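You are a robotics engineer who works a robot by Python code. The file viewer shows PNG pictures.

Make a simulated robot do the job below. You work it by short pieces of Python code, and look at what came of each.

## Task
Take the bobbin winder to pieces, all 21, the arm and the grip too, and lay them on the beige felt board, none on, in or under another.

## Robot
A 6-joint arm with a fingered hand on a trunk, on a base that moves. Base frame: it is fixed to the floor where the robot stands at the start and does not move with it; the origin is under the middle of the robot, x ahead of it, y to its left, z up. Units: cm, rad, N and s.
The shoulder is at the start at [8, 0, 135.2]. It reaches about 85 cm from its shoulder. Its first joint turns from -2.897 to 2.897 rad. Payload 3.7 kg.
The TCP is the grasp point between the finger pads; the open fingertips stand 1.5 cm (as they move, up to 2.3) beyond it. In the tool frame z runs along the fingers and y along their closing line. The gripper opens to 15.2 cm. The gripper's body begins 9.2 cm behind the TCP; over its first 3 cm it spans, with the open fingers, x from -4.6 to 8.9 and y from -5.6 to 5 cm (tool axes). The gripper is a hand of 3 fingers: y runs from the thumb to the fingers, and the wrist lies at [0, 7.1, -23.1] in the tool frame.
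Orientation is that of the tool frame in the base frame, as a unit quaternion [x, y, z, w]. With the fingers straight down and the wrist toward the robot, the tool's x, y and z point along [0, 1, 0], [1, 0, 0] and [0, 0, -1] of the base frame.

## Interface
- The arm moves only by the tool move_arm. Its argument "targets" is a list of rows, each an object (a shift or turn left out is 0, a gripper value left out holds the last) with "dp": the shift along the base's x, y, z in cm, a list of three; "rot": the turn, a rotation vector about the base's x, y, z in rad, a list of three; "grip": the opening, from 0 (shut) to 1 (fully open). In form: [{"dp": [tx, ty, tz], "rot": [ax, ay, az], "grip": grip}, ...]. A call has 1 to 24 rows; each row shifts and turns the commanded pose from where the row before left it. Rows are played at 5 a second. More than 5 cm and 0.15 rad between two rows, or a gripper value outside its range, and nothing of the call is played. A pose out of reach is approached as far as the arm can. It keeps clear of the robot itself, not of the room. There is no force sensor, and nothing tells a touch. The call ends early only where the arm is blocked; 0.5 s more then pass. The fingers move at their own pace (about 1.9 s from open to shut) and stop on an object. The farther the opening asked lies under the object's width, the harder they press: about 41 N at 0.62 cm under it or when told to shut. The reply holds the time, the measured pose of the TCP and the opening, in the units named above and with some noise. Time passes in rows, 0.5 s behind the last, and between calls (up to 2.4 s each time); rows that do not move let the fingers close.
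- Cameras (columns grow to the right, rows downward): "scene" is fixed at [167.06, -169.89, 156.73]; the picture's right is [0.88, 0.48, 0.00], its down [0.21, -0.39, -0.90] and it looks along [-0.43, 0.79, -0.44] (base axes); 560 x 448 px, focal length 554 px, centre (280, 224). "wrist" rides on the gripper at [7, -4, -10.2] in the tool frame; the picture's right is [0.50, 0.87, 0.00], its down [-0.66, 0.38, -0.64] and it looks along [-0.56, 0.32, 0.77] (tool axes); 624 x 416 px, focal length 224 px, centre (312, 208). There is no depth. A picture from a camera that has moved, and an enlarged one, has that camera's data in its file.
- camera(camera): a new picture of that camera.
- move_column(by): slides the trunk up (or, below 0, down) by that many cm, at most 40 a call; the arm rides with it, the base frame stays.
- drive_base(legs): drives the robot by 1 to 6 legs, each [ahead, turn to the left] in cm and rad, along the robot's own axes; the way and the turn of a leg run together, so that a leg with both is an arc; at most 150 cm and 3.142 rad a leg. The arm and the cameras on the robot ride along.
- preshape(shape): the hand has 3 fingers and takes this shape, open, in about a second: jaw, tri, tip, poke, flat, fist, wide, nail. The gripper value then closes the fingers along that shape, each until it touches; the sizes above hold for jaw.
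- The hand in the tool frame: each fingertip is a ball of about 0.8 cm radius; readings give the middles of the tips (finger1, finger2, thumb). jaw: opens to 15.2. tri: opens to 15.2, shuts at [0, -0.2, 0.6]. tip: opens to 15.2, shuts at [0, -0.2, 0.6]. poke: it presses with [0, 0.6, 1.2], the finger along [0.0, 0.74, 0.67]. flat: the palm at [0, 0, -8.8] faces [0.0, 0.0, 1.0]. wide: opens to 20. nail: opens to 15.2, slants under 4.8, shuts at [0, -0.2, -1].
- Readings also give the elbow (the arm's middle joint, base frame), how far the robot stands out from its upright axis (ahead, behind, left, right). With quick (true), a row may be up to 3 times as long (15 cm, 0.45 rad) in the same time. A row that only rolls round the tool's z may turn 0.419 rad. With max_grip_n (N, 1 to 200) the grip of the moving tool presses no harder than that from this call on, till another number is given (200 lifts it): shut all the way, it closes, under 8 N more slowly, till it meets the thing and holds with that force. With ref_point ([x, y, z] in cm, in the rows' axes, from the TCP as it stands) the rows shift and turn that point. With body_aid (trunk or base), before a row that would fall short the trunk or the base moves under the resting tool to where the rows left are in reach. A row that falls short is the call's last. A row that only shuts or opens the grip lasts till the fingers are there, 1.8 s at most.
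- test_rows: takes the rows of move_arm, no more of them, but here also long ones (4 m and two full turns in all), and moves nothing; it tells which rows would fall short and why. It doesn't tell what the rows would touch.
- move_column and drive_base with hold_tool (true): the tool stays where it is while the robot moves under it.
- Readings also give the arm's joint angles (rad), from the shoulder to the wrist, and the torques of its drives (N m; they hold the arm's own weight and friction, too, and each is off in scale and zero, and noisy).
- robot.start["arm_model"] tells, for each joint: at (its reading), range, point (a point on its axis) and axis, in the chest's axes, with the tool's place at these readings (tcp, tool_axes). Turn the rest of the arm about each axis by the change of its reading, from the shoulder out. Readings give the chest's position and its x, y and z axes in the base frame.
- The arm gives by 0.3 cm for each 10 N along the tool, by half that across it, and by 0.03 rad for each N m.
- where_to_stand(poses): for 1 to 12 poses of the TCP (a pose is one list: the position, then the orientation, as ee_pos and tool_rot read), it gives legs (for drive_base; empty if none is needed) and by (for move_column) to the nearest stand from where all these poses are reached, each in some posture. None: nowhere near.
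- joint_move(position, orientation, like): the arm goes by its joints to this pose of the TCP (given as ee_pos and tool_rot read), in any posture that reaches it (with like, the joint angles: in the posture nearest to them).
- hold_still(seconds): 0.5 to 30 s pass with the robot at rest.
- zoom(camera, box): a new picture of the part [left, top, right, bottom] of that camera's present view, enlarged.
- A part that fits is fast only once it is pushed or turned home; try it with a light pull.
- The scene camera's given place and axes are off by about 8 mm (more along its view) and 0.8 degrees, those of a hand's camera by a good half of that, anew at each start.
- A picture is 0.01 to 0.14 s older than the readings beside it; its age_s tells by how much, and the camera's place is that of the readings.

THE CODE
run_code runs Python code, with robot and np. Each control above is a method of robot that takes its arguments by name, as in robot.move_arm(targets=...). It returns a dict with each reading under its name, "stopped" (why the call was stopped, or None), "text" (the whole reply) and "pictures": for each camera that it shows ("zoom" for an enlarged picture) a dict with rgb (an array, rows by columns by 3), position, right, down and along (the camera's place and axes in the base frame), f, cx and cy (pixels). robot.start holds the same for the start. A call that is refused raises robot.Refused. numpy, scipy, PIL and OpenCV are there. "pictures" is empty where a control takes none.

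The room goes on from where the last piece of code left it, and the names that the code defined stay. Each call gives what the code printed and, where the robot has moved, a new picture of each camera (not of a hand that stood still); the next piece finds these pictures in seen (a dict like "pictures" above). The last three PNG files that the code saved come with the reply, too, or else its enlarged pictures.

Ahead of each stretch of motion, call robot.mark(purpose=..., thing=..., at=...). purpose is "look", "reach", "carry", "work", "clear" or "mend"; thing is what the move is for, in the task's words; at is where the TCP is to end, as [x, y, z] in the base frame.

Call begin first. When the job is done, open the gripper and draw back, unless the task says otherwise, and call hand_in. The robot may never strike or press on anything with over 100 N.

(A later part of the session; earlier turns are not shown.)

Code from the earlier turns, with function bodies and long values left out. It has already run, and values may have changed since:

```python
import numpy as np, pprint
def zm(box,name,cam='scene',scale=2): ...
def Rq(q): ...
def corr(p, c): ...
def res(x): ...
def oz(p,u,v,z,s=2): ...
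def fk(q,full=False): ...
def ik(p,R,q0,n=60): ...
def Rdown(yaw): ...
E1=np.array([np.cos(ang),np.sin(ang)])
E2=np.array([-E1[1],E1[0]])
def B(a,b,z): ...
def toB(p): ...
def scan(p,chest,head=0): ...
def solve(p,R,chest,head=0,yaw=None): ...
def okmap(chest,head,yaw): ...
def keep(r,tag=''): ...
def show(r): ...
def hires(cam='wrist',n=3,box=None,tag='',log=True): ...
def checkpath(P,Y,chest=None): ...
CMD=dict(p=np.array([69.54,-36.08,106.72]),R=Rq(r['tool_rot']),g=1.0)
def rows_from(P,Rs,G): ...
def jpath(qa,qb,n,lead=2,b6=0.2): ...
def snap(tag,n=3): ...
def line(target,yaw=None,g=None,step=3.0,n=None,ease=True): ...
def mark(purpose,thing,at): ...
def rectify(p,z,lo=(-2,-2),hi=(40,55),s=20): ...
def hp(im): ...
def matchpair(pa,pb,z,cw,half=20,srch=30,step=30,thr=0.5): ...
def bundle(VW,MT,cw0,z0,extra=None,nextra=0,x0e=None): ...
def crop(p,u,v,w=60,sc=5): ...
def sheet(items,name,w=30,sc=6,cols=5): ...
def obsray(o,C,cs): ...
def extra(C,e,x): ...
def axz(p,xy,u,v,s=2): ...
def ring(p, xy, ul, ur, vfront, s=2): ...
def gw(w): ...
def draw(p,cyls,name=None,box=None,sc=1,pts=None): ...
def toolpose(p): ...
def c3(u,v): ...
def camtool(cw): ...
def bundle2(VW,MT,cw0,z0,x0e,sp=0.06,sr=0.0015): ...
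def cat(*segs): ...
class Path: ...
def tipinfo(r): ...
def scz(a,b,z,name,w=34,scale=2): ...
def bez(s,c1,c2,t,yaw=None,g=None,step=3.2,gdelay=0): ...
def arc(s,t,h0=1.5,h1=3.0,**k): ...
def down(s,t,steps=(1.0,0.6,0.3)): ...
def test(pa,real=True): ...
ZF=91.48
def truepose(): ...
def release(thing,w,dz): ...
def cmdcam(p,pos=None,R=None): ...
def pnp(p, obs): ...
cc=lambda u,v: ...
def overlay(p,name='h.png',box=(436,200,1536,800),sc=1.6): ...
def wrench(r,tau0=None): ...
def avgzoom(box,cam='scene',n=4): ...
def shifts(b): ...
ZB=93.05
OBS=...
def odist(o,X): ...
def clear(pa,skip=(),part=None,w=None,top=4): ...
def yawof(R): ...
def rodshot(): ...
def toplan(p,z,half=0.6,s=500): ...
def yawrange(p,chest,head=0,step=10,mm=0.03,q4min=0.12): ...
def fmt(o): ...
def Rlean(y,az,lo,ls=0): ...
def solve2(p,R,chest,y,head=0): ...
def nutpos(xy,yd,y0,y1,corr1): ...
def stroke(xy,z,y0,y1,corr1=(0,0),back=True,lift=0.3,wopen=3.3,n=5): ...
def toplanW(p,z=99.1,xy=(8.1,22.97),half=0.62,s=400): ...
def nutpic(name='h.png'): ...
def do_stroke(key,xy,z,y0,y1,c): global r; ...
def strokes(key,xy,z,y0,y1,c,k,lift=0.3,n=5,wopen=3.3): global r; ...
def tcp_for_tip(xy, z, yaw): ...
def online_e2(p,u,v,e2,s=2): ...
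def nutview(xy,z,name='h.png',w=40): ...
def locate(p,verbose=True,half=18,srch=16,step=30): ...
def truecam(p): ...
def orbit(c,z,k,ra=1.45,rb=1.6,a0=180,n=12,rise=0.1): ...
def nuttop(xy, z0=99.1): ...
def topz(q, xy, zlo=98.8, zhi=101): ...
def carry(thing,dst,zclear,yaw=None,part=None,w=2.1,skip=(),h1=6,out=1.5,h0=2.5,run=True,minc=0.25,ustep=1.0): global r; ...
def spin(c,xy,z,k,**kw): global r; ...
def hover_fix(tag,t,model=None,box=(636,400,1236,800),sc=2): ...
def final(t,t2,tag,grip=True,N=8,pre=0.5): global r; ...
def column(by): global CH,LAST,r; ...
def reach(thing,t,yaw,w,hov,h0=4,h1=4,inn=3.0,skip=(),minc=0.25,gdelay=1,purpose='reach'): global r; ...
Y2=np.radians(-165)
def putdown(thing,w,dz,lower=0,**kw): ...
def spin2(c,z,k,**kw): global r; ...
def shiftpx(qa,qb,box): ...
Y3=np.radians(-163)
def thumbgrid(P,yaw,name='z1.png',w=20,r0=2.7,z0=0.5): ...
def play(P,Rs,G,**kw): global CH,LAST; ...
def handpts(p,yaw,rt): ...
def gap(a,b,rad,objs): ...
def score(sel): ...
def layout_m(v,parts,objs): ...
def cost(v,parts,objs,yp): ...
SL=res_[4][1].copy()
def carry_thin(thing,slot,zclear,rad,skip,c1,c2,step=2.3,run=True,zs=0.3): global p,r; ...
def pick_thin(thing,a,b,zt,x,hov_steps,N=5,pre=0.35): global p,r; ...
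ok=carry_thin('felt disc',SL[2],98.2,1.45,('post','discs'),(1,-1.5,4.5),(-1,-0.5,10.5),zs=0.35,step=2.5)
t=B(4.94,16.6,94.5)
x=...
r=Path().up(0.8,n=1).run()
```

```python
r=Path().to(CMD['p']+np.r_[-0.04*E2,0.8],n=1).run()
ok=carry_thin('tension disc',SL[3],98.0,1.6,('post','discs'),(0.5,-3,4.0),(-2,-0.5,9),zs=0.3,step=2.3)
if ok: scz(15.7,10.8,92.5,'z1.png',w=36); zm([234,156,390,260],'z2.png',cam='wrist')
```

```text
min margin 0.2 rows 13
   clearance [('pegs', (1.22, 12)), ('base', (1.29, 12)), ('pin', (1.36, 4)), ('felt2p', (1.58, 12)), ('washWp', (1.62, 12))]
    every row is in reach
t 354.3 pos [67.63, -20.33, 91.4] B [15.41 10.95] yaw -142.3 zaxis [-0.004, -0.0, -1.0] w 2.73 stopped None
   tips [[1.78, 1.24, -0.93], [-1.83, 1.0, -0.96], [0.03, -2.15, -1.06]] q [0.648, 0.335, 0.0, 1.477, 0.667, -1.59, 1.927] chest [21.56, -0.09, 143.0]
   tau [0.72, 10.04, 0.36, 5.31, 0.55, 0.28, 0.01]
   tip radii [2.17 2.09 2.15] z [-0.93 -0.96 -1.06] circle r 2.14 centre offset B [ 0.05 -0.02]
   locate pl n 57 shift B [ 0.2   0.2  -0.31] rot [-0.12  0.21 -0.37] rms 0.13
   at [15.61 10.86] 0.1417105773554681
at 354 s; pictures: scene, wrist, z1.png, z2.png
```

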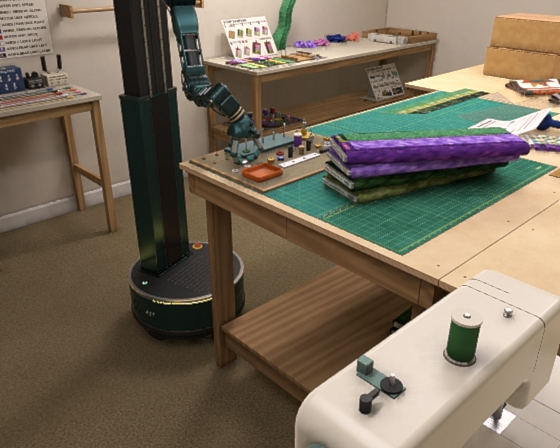

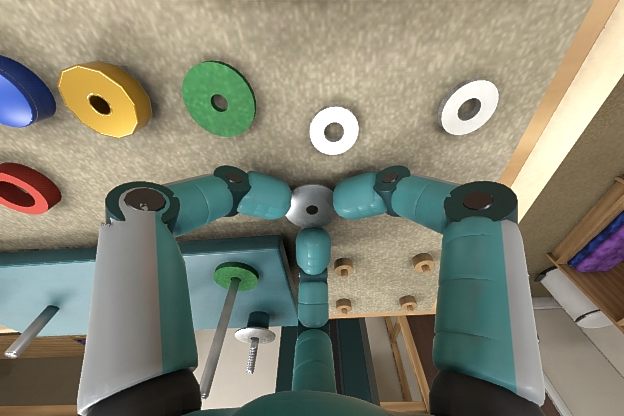

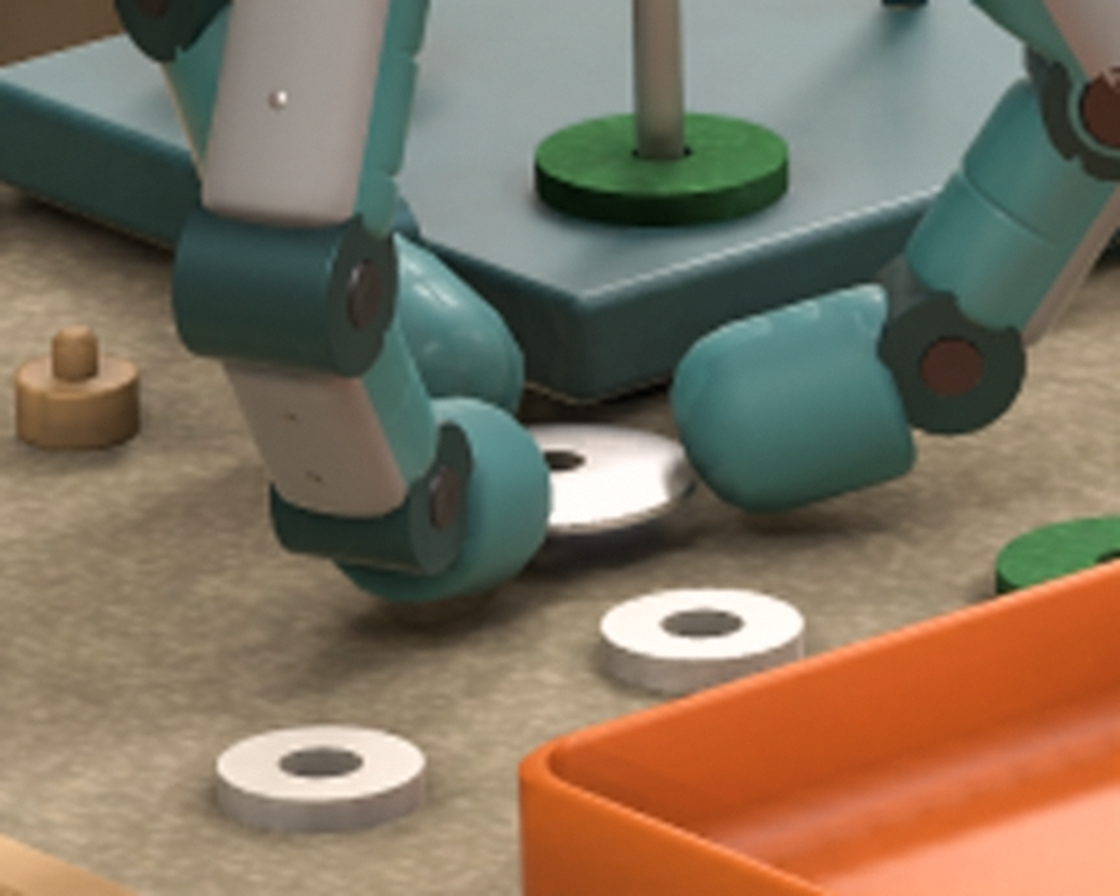

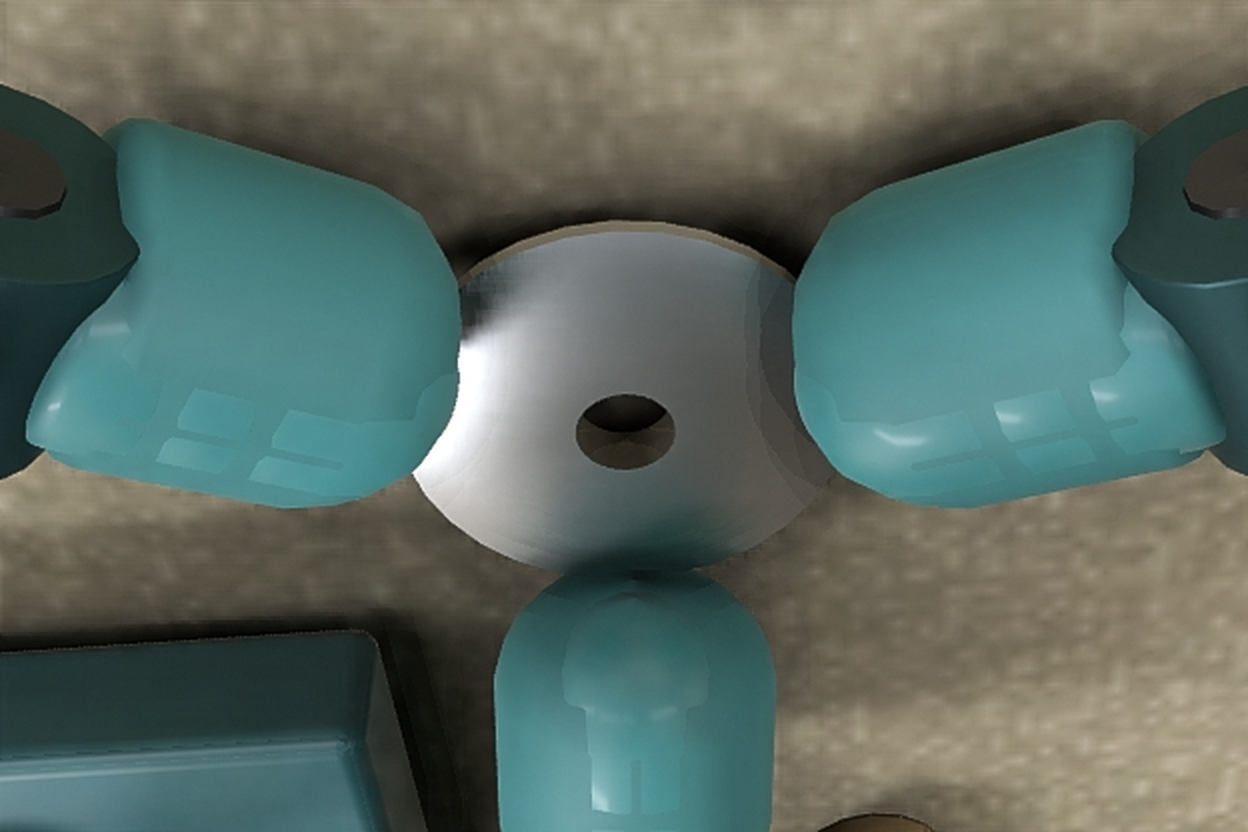

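```python
r=putdown('tension disc',3.6,2.6,lower=0.22); OBS['discAp']=[('c',15.65,10.85,1.6,ZF+0.42)]
OBS['discs']=[('c',4.94,16.6,1.6,94.85)]
t=B(4.94,16.6,93.95)
if reach('tension disc',t,Y3,4.3,4.2,h0=7.5,h1=4.5,inn=2,minc=0.6):
    p=snap('v47'); x=locate(p)
    draw(truecam(p),[(4.94,16.6,94.85,0.35),(4.94,16.6,97.05,0.22),(4.94,16.6,94.65,1.6)],'h.png',box=(736,400,1136,700),sc=3)
scz(16,10,92.5,'z1.png',w=44);
```

```text
min margin 0.2 rows 6
   clearance [('pin', (1.54, 4)), ('base', (2.35, 0)), ('post', (2.56, 5)), ('discAp', (2.57, 0))]
    every row is in reach
t 357.9 pos [58.96, -11.83, 98.11] B [ 4.67 16.61] yaw -162.8 zaxis [0.002, -0.001, -1.0] w 4.05 stopped None
   tips [[2.53, 1.47, -1.05], [-2.47, 1.52, -1.07], [0.02, -3.01, -0.96]] q [0.55, -0.007, 0.0, 2.201, 0.508, -1.672, 2.478] chest [21.56, -0.1, 143.0]
   tau [1.12, 5.93, 0.4, 5.02, 0.45, 0.3, 0.01]
   locate v47 n 43 shift B [ 0.12  0.23 -0.36] rot [-0.08 -0.06  0.02] rms 0.14
at 358 s; pictures: scene, wrist, h.png, z1.png
```

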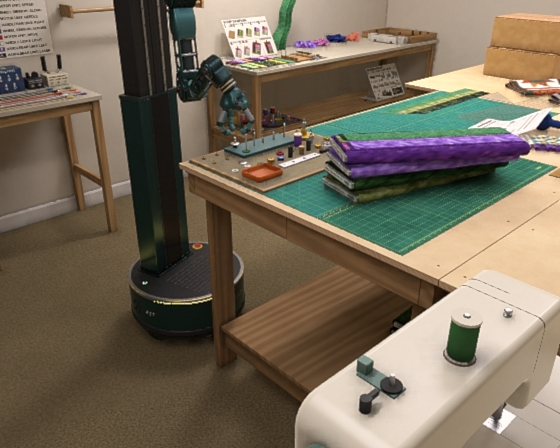

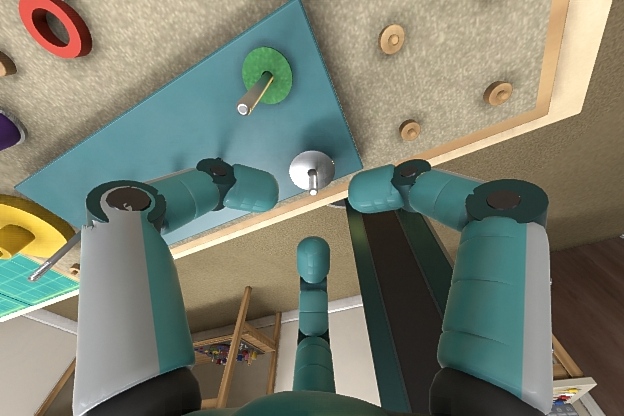

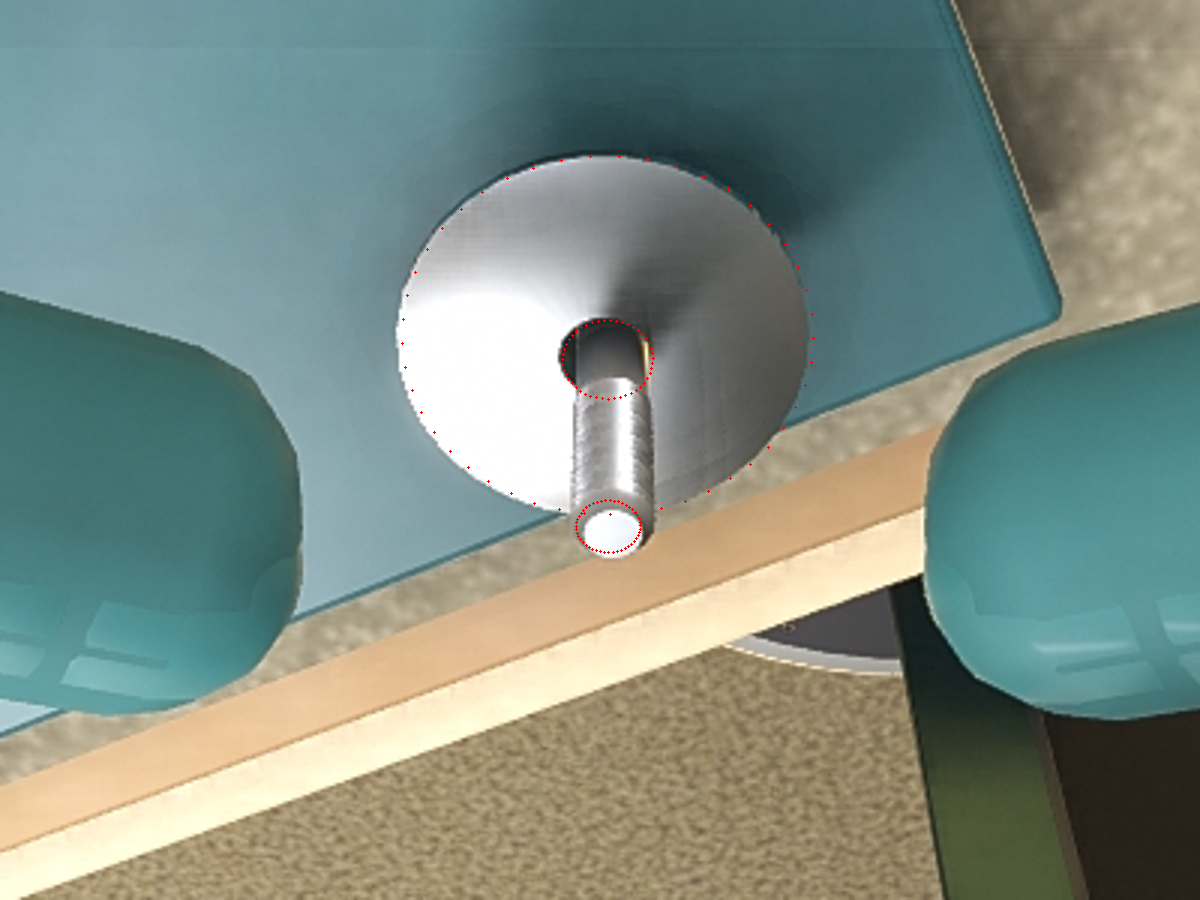

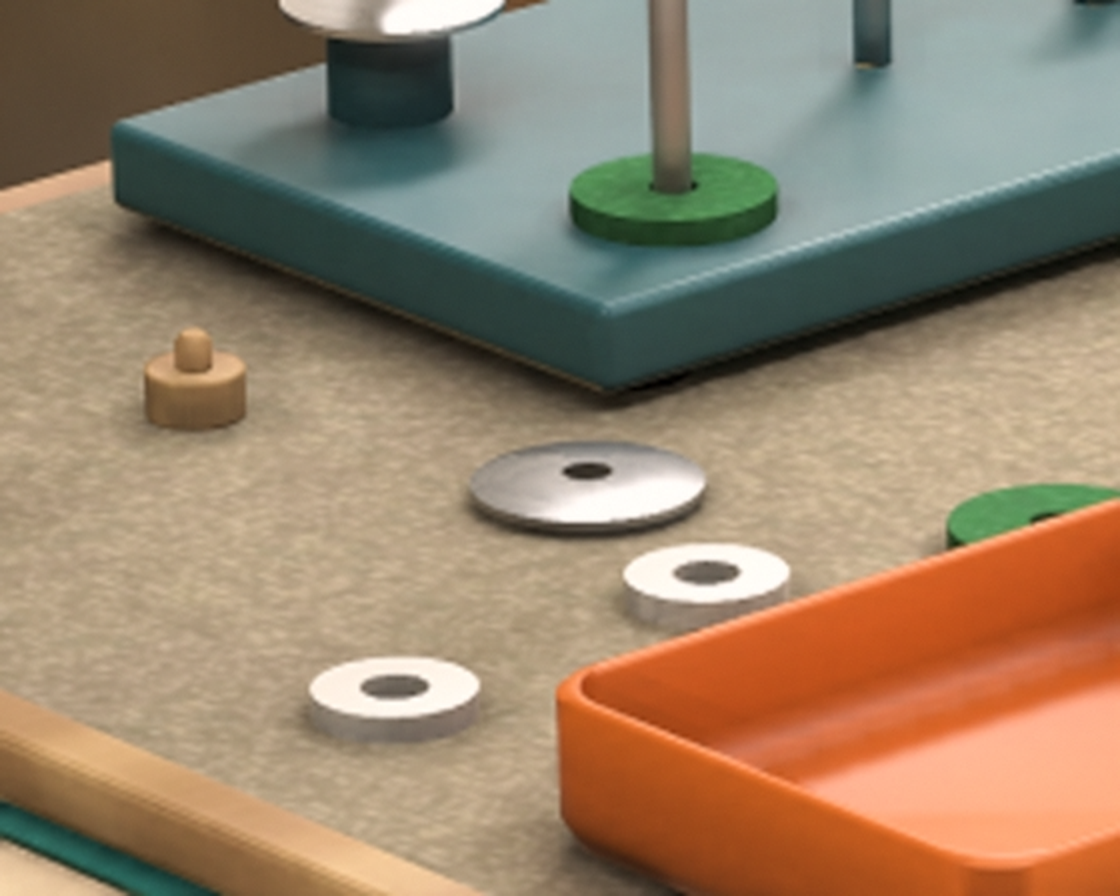

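```python
x[:3]=np.r_[0.12*E1+0.22*E2,-0.36]
pick_thin('tension disc',4.95,16.57,93.9,x,(2.0,0.6))
mark('work','tension disc',CMD['p']+[0,0,0.8]); r=Path().up(0.8,n=1).run(); show(r); tipinfo(r)
scz(4.94,16.6,95.2,'z1.png',w=22)
zm([234,156,390,260],'z2.png',cam='wrist');
```

```text
locate pk n 21 shift B [ 0.18  0.19 -0.37] rot [-0.05  0.01  0.08] rms 0.22
   pre [ 5.01 16.54] 94.31820895261772 ee z 94.22
t 359.9 pos [58.92, -11.85, 93.89] B [ 4.64 16.58] yaw -162.6 zaxis [0.002, -0.001, -1.0] w 2.87 stopped None
   tips [[2.0, 1.12, -0.98], [-1.84, 1.08, -1.02], [-0.02, -2.24, -1.02]] q [0.553, -0.058, 0.0, 2.082, 0.508, -1.527, 2.393] chest [21.53, -0.09, 143.0]
   tau [0.75, 4.9, 0.41, 5.16, 0.39, 0.38, 0.07]
   tip radii [2.29 2.13 2.24] z [-0.98 -1.02 -1.02] circle r 2.22 centre offset B [ 0.07 -0.06]
   locate pk2 n 23 shift B [ 0.16  0.06 -0.28] rot [-0.06 -0.02  0.09] rms 0.18
   grasp [ 4.93 16.45] 93.99206237951303
t 360.5 pos [59.01, -11.88, 94.74] B [ 4.74 16.58] yaw -162.6 zaxis [-0.001, -0.002, -1.0] w 2.79 stopped None
   tips [[1.95, 1.06, -1.07], [-1.77, 1.0, -0.99], [0.08, -2.27, -1.07]] q [0.548, -0.051, 0.0, 2.107, 0.504, -1.552, 2.412] chest [21.56, -0.1, 143.0]
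   tau [0.08, 5.77, 0.54, 5.57, 0.51, 0.46, 0.11]
   tip radii [2.22 2.03 2.27] z [-1.07 -0.99 -1.07] circle r 2.17 centre offset B [ 0.14 -0.04]
at 360 s; pictures: scene, wrist, z1.png, z2.png
```

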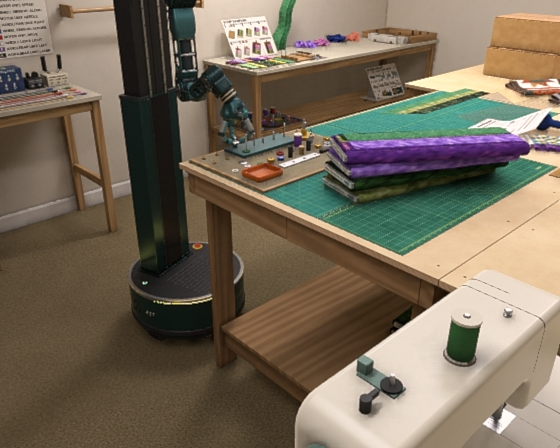

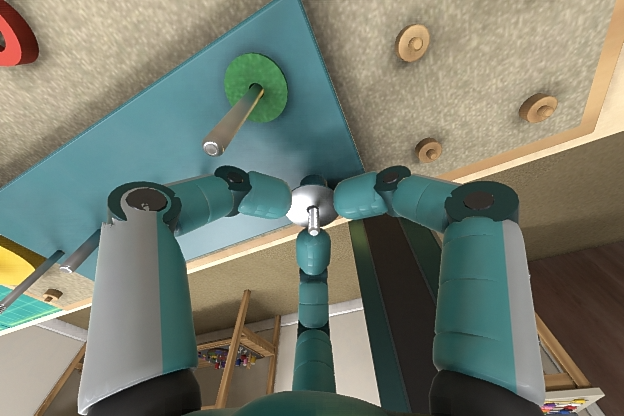

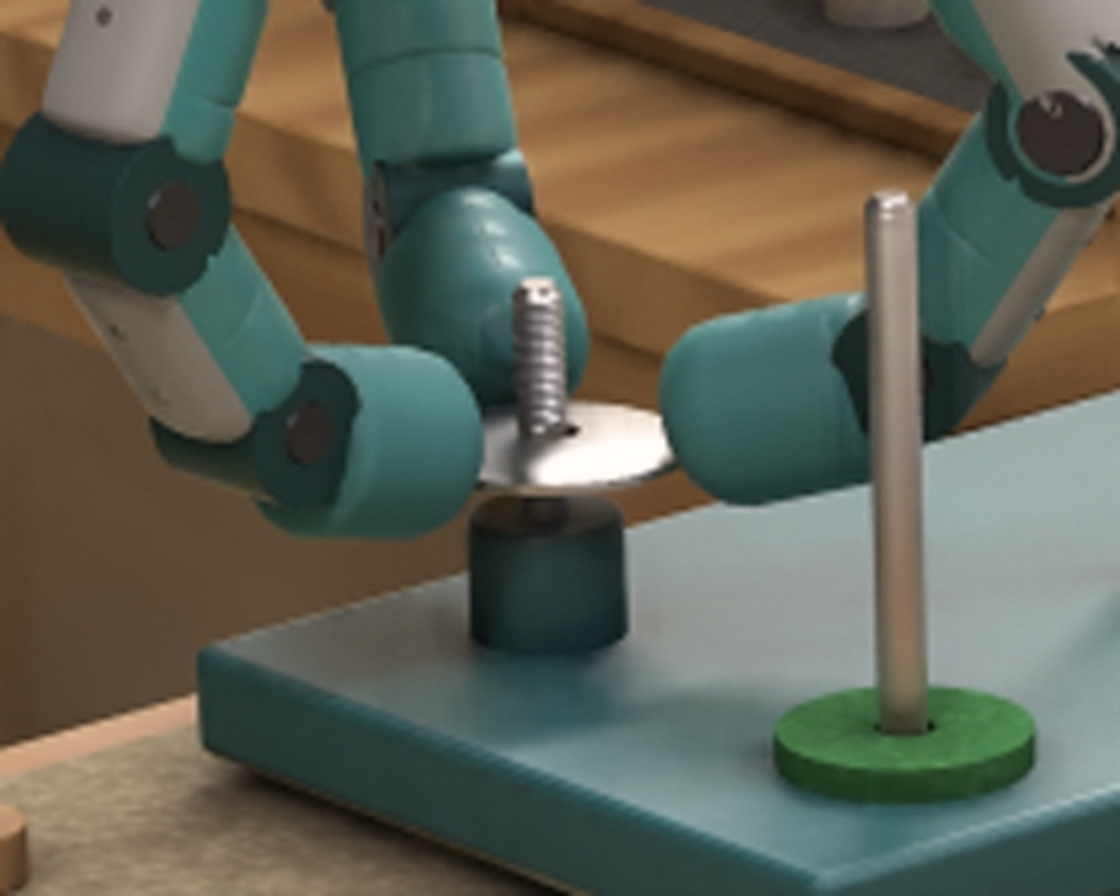

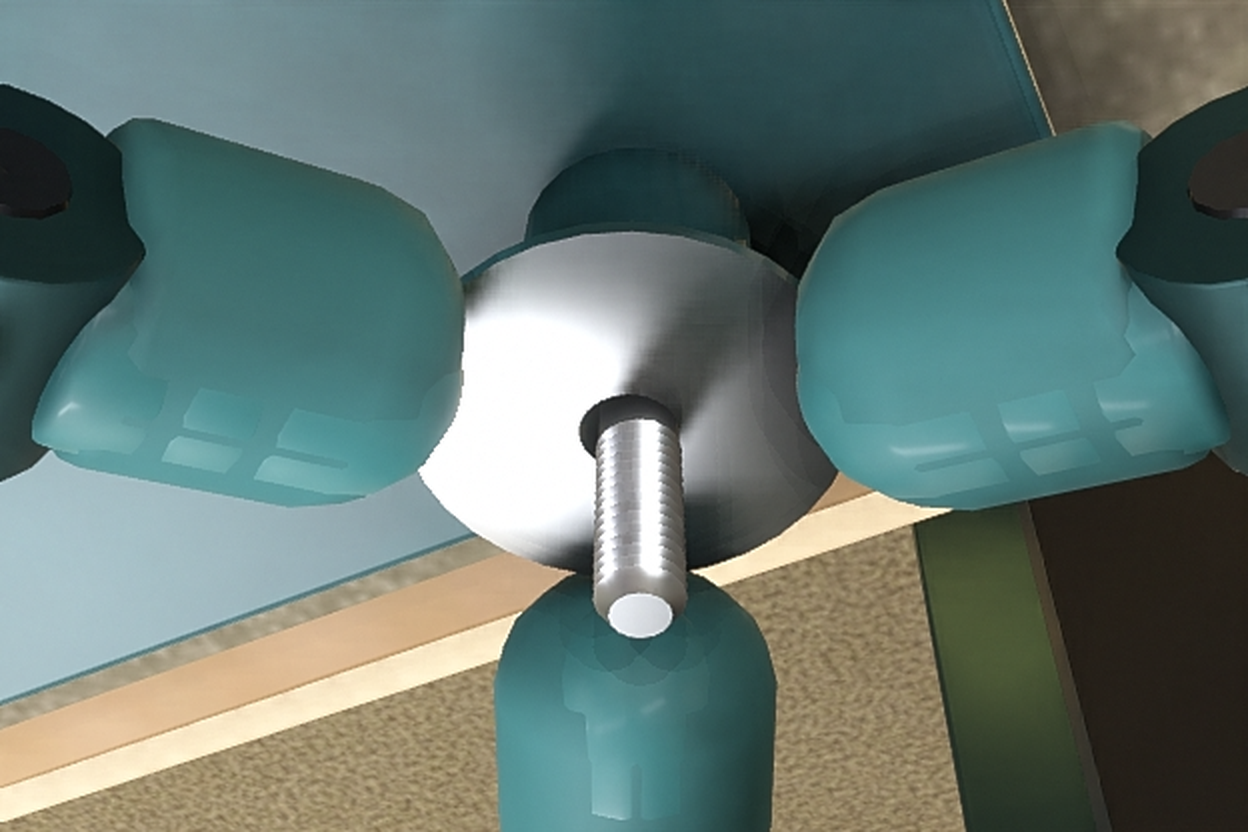

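```python
del OBS['discs']
r=Path().to(CMD['p']+np.r_[-0.05*E2,0.7],n=1).run()
ok=carry_thin('tension disc',SL[4],98.0,1.6,('post',),(0.5,-3,3.5),(-3,1,7.5),zs=0.25,step=2.3)
if ok: scz(16.2,5.0,92.5,'z1.png',w=36); zm([234,156,390,260],'z2.png',cam='wrist')
```

```text
min margin 0.28 rows 15
   clearance [('frame', (0.6, 14)), ('pin', (0.97, 4)), ('washSp', (1.11, 14)), ('washWp', (1.39, 14)), ('pegs', (2.01, 14))]
    every row is in reach
t 364.6 pos [66.51, -25.92, 91.46] B [15.94  5.27] yaw -172.5 zaxis [-0.001, -0.002, -1.0] w 2.66 stopped None
   tips [[1.8, 0.95, -1.01], [-1.66, 0.97, -0.98], [0.08, -2.27, -1.07]] q [0.73, 0.314, 0.0, 1.501, 0.522, -1.347, 2.286] chest [21.56, -0.11, 143.0]
   tau [0.6, 10.01, 0.49, 5.9, 0.44, 0.28, 0.06]
   tip radii [2.04 1.92 2.27] z [-1.01 -0.98 -1.07] circle r 2.08 centre offset B [0.2  0.02]
   locate pl n 33 shift B [ 0.15  0.38 -0.41] rot [-0.06  0.13 -0.27] rms 0.20
   at [16.1   5.22] -0.007100425861622739
at 365 s; pictures: scene, wrist, z1.png, z2.png
```

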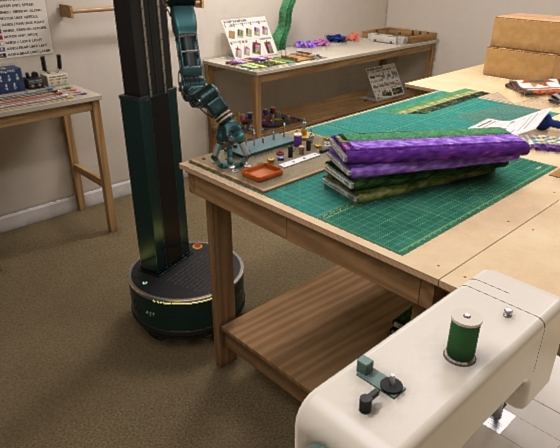

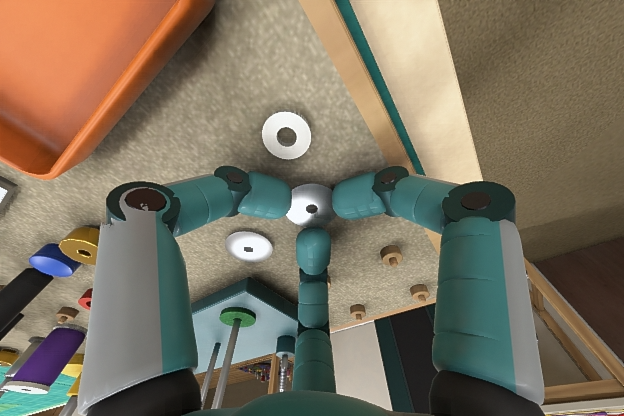

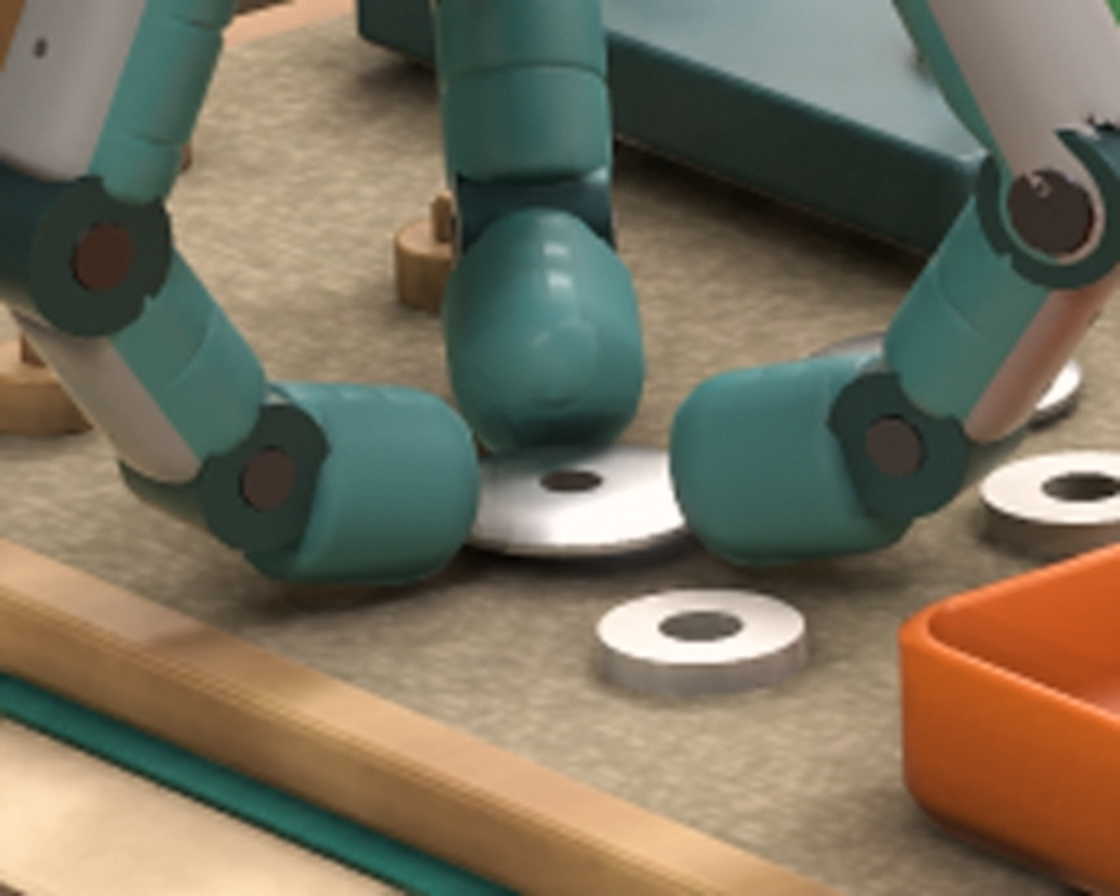

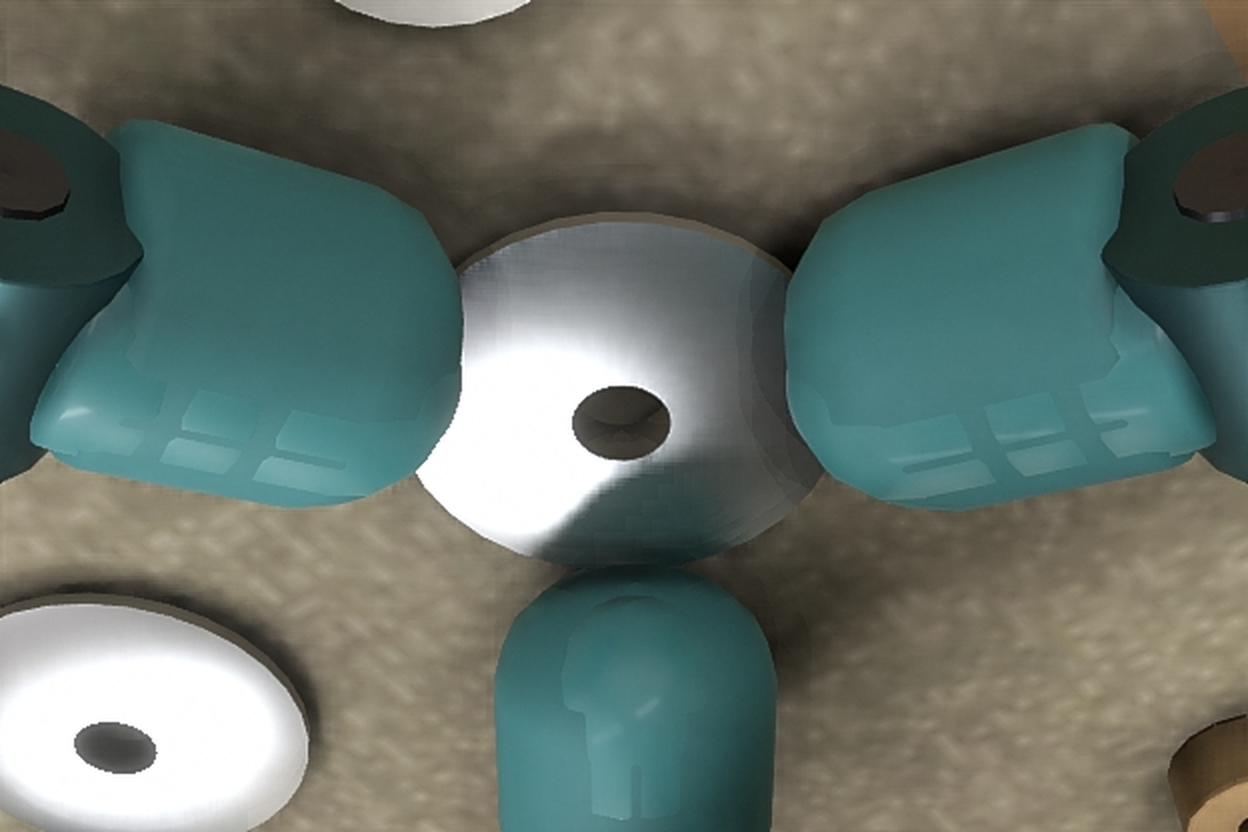

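```python
r=putdown('tension disc',3.6,2.6,lower=0.08); OBS['discBp']=[('c',16.25,5.25,1.6,ZF+0.42)]
OBS['post']=[('c',4.94,16.6,0.9,94.5),('c',4.94,16.6,0.3,97.05)]
t=B(11.15,16.53,ZB)
if reach('felt disc',t,Y2,4.0,7.6,h0=6,h1=2.5,inn=2.5,minc=0.6):
    p=snap('v48'); x=locate(p)
    draw(truecam(p),[(11.15,16.53,93.45,1.45),(11.15,16.53,99.55,0.22)],'h.png',box=(736,350,1136,650),sc=3)
scz(16,8,92.5,'z1.png',w=44);
```

```text
min margin 0.29 rows 6
   clearance [('pin', (2.49, 5)), ('discBp', (2.63, 0)), ('frame', (2.94, 0)), ('washSp', (3.0, 0))]
    every row is in reach
t 368.1 pos [65.05, -13.45, 100.56] B [10.97 16.8 ] yaw -164.7 zaxis [0.003, -0.002, -1.0] w 3.89 stopped None
   tips [[2.38, 1.36, -1.0], [-2.35, 1.45, -0.9], [-0.02, -2.86, -1.08]] q [0.49, 0.188, 0.0, 2.058, 0.459, -1.682, 2.571] chest [21.54, -0.06, 143.0]
   tau [0.48, 7.79, 0.55, 5.12, 0.38, 0.48, 0.09]
   locate v48 n 145 shift B [ 0.2   0.36 -0.32] rot [-0.19 -0.13 -0.14] rms 0.12
at 368 s; pictures: scene, wrist, h.png, z1.png
```

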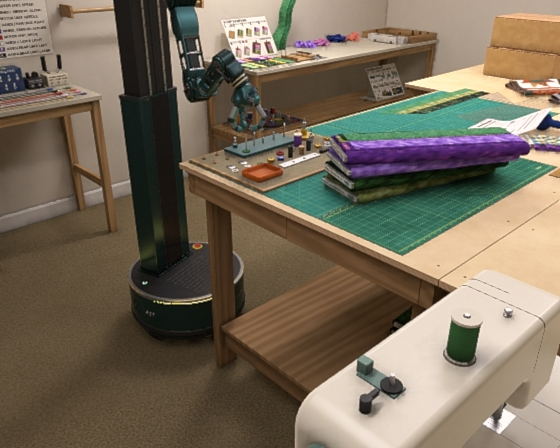

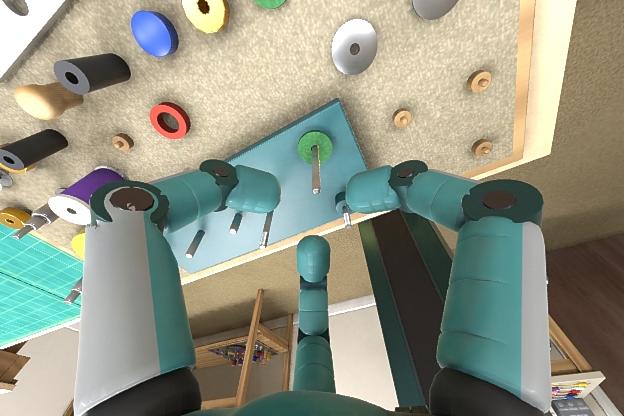

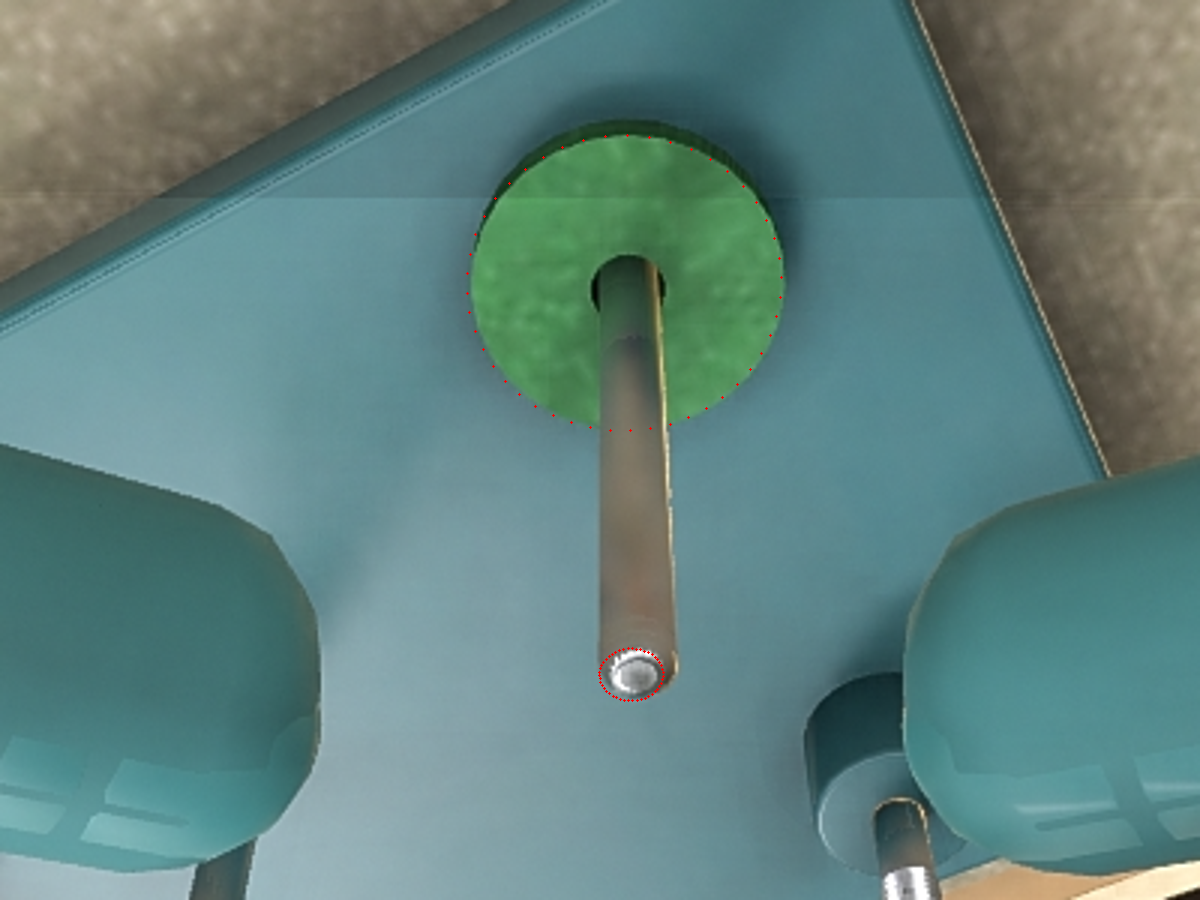

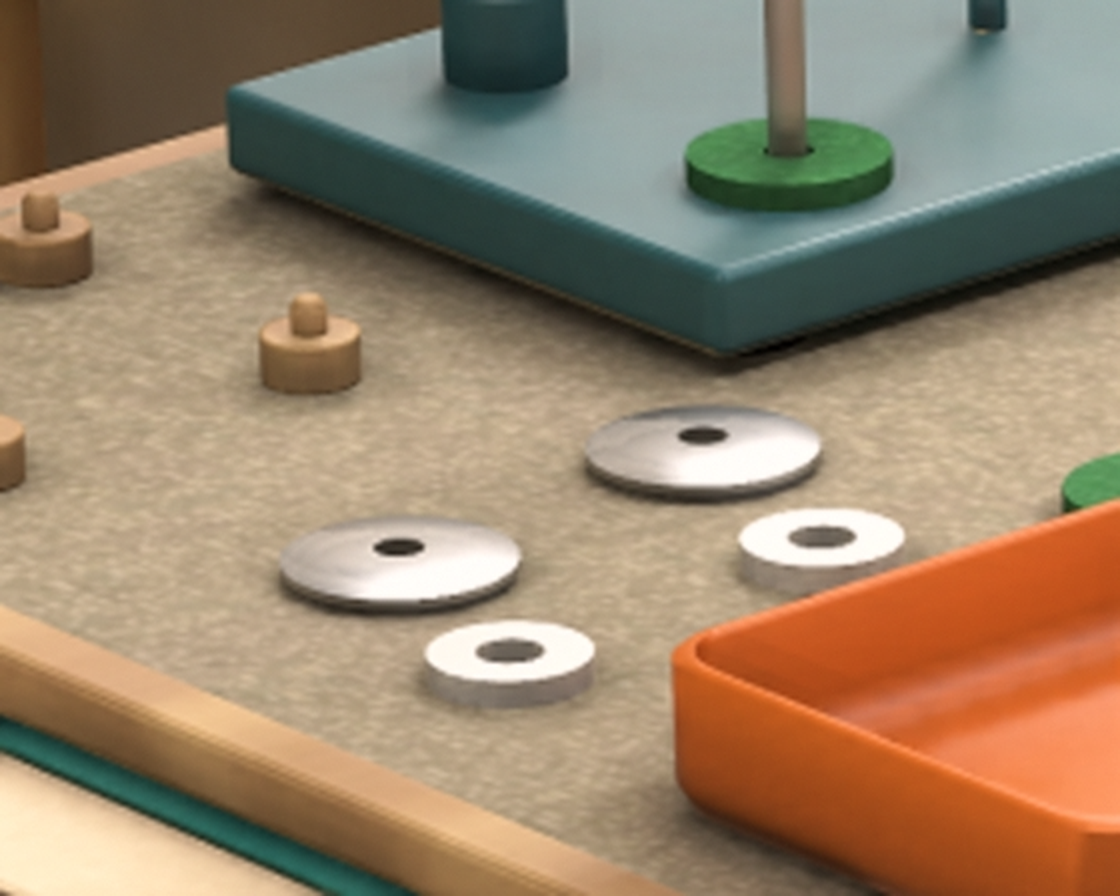

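```python
x[:3]=np.r_[0.2*E1+0.28*E2,-0.36]
pa=Path().to(B(11.15,16.51,ZB-0.17)-x[:3]); clear(pa,skip=('felt1','base'))
pick_thin('felt disc',11.15,16.51,ZB-0.19,x,(5.2,2.8,1.1,0.35))
mark('work','felt disc',CMD['p']+[0,0,0.8]); r=Path().up(0.8,n=1).run(); show(r); tipinfo(r)
scz(11.15,16.53,94.5,'z1.png',w=24)
zm([234,156,390,260],'z2.png',cam='wrist');
```

```text
clearance [('post', (0.73, 2)), ('pin', (1.25, 2)), ('pegs', (2.22, 2)), ('rod1', (3.16, 2))]
   locate pk n 80 shift B [ 0.17  0.22 -0.38] rot [-0.06 -0.06 -0.14] rms 0.22
   pre [11.12 16.45] 93.27391181645388 ee z 93.16
t 371.0 pos [65.0, -13.6, 92.88] B [10.97 16.64] yaw -164.9 zaxis [0.002, -0.001, -1.0] w 2.26 stopped None
   tips [[1.63, 0.93, -1.05], [-1.66, 1.03, -0.97], [0.09, -1.87, -0.94]] q [0.496, 0.099, 0.0, 1.855, 0.464, -1.424, 2.44] chest [21.54, -0.09, 143.0]
   tau [0.47, 7.24, 0.42, 5.4, 0.38, 0.41, 0.06]
   tip radii [1.88 1.95 1.87] z [-1.05 -0.97 -0.94] circle r 1.90 centre offset B [-0.05  0.02]
   locate pk2 n 96 shift B [ 0.22  0.24 -0.34] rot [-0.04 -0.07 -0.17] rms 0.27
   grasp [11.2  16.53] 92.89669744164209
t 371.7 pos [64.96, -13.66, 93.59] B [10.95 16.57] yaw -164.9 zaxis [0.002, -0.001, -1.0] w 2.27 stopped None
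   tips [[1.63, 0.93, -1.05], [-1.66, 1.03, -0.97], [0.09, -1.87, -0.94]] q [0.496, 0.105, 0.0, 1.88, 0.463, -1.45, 2.452] chest [21.55, -0.08, 143.0]
   tau [0.76, 7.88, 0.38, 5.8, 0.34, 0.32, 0.06]
   tip radii [1.88 1.95 1.87] z [-1.05 -0.97 -0.94] circle r 1.90 centre offset B [-0.05  0.02]
at 372 s; pictures: scene, wrist, z1.png, z2.png
```

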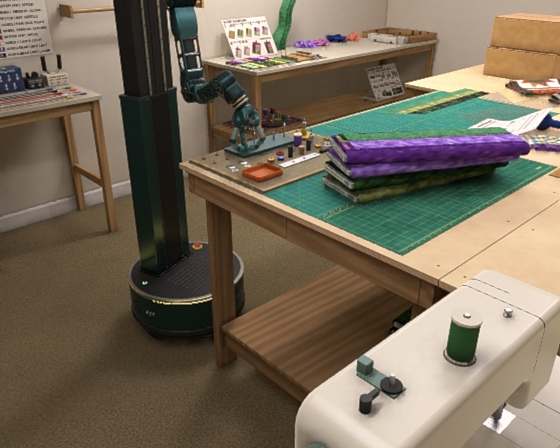

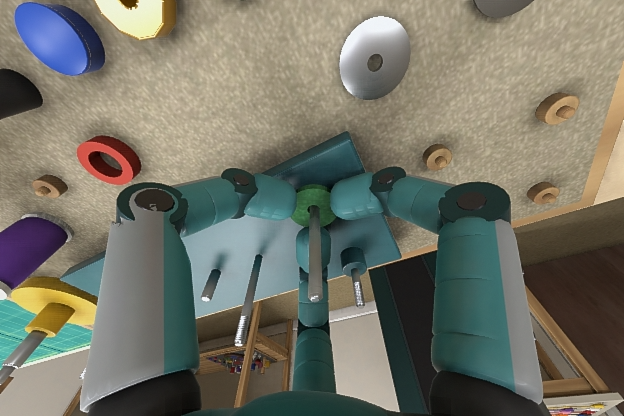

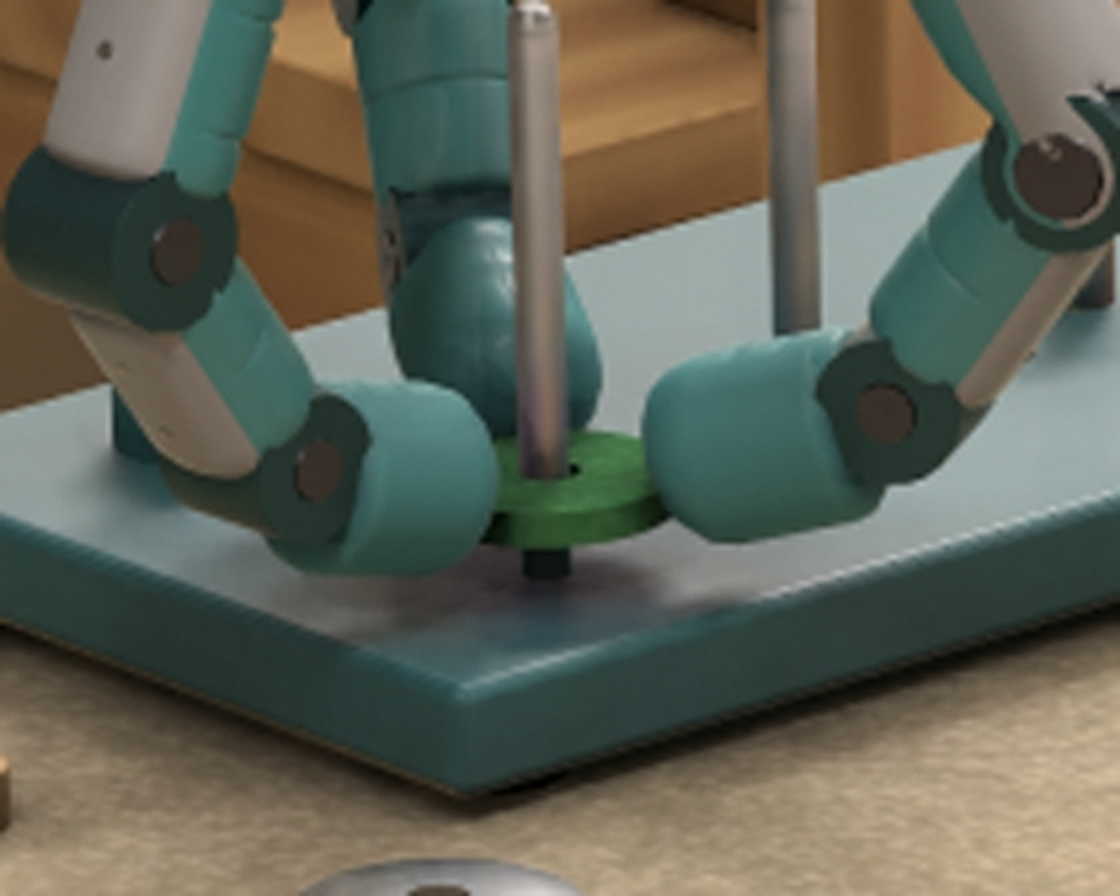

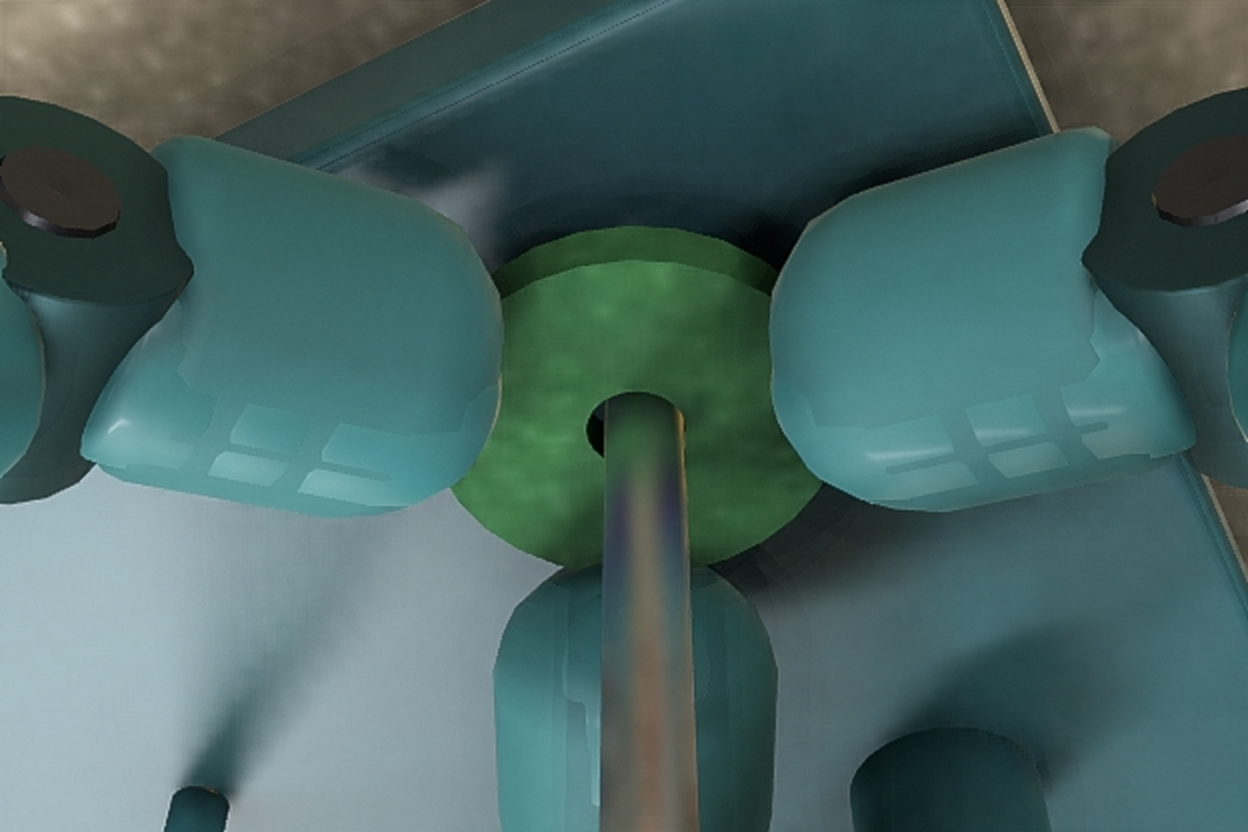

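```python
rt_=CMD['R']@np.array([0.5,0.87,0]); print(np.array([rt_[:2]@E1,rt_[:2]@E2]))
mark('work','felt disc',np.r_[CMD['p'][:2],100.6])
r=Path().to(CMD['p']+0.06*rt_+[0,0,0.8],n=1).up(2.4,n=3).run(); show(r); tipinfo(r)
zm([234,156,390,260],'z2.png',cam='wrist');
```

```text
[-0.48 -0.88]
t 372.8 pos [64.96, -13.58, 96.73] B [10.92 16.65] yaw -164.7 zaxis [0.003, 0.0, -1.0] w 2.28 stopped None
   tips [[1.63, 0.93, -1.05], [-1.66, 1.03, -0.97], [-0.01, -1.98, -0.97]] q [0.499, 0.136, 0.0, 1.965, 0.461, -1.555, 2.501] chest [21.56, -0.09, 143.0]
   tau [1.29, 8.24, 0.41, 5.78, 0.44, 0.33, 0.1]
   tip radii [1.88 1.95 1.98] z [-1.05 -0.97 -0.97] circle r 1.94 centre offset B [0.01 0.06]
at 373 s; pictures: scene, wrist, z2.png
```

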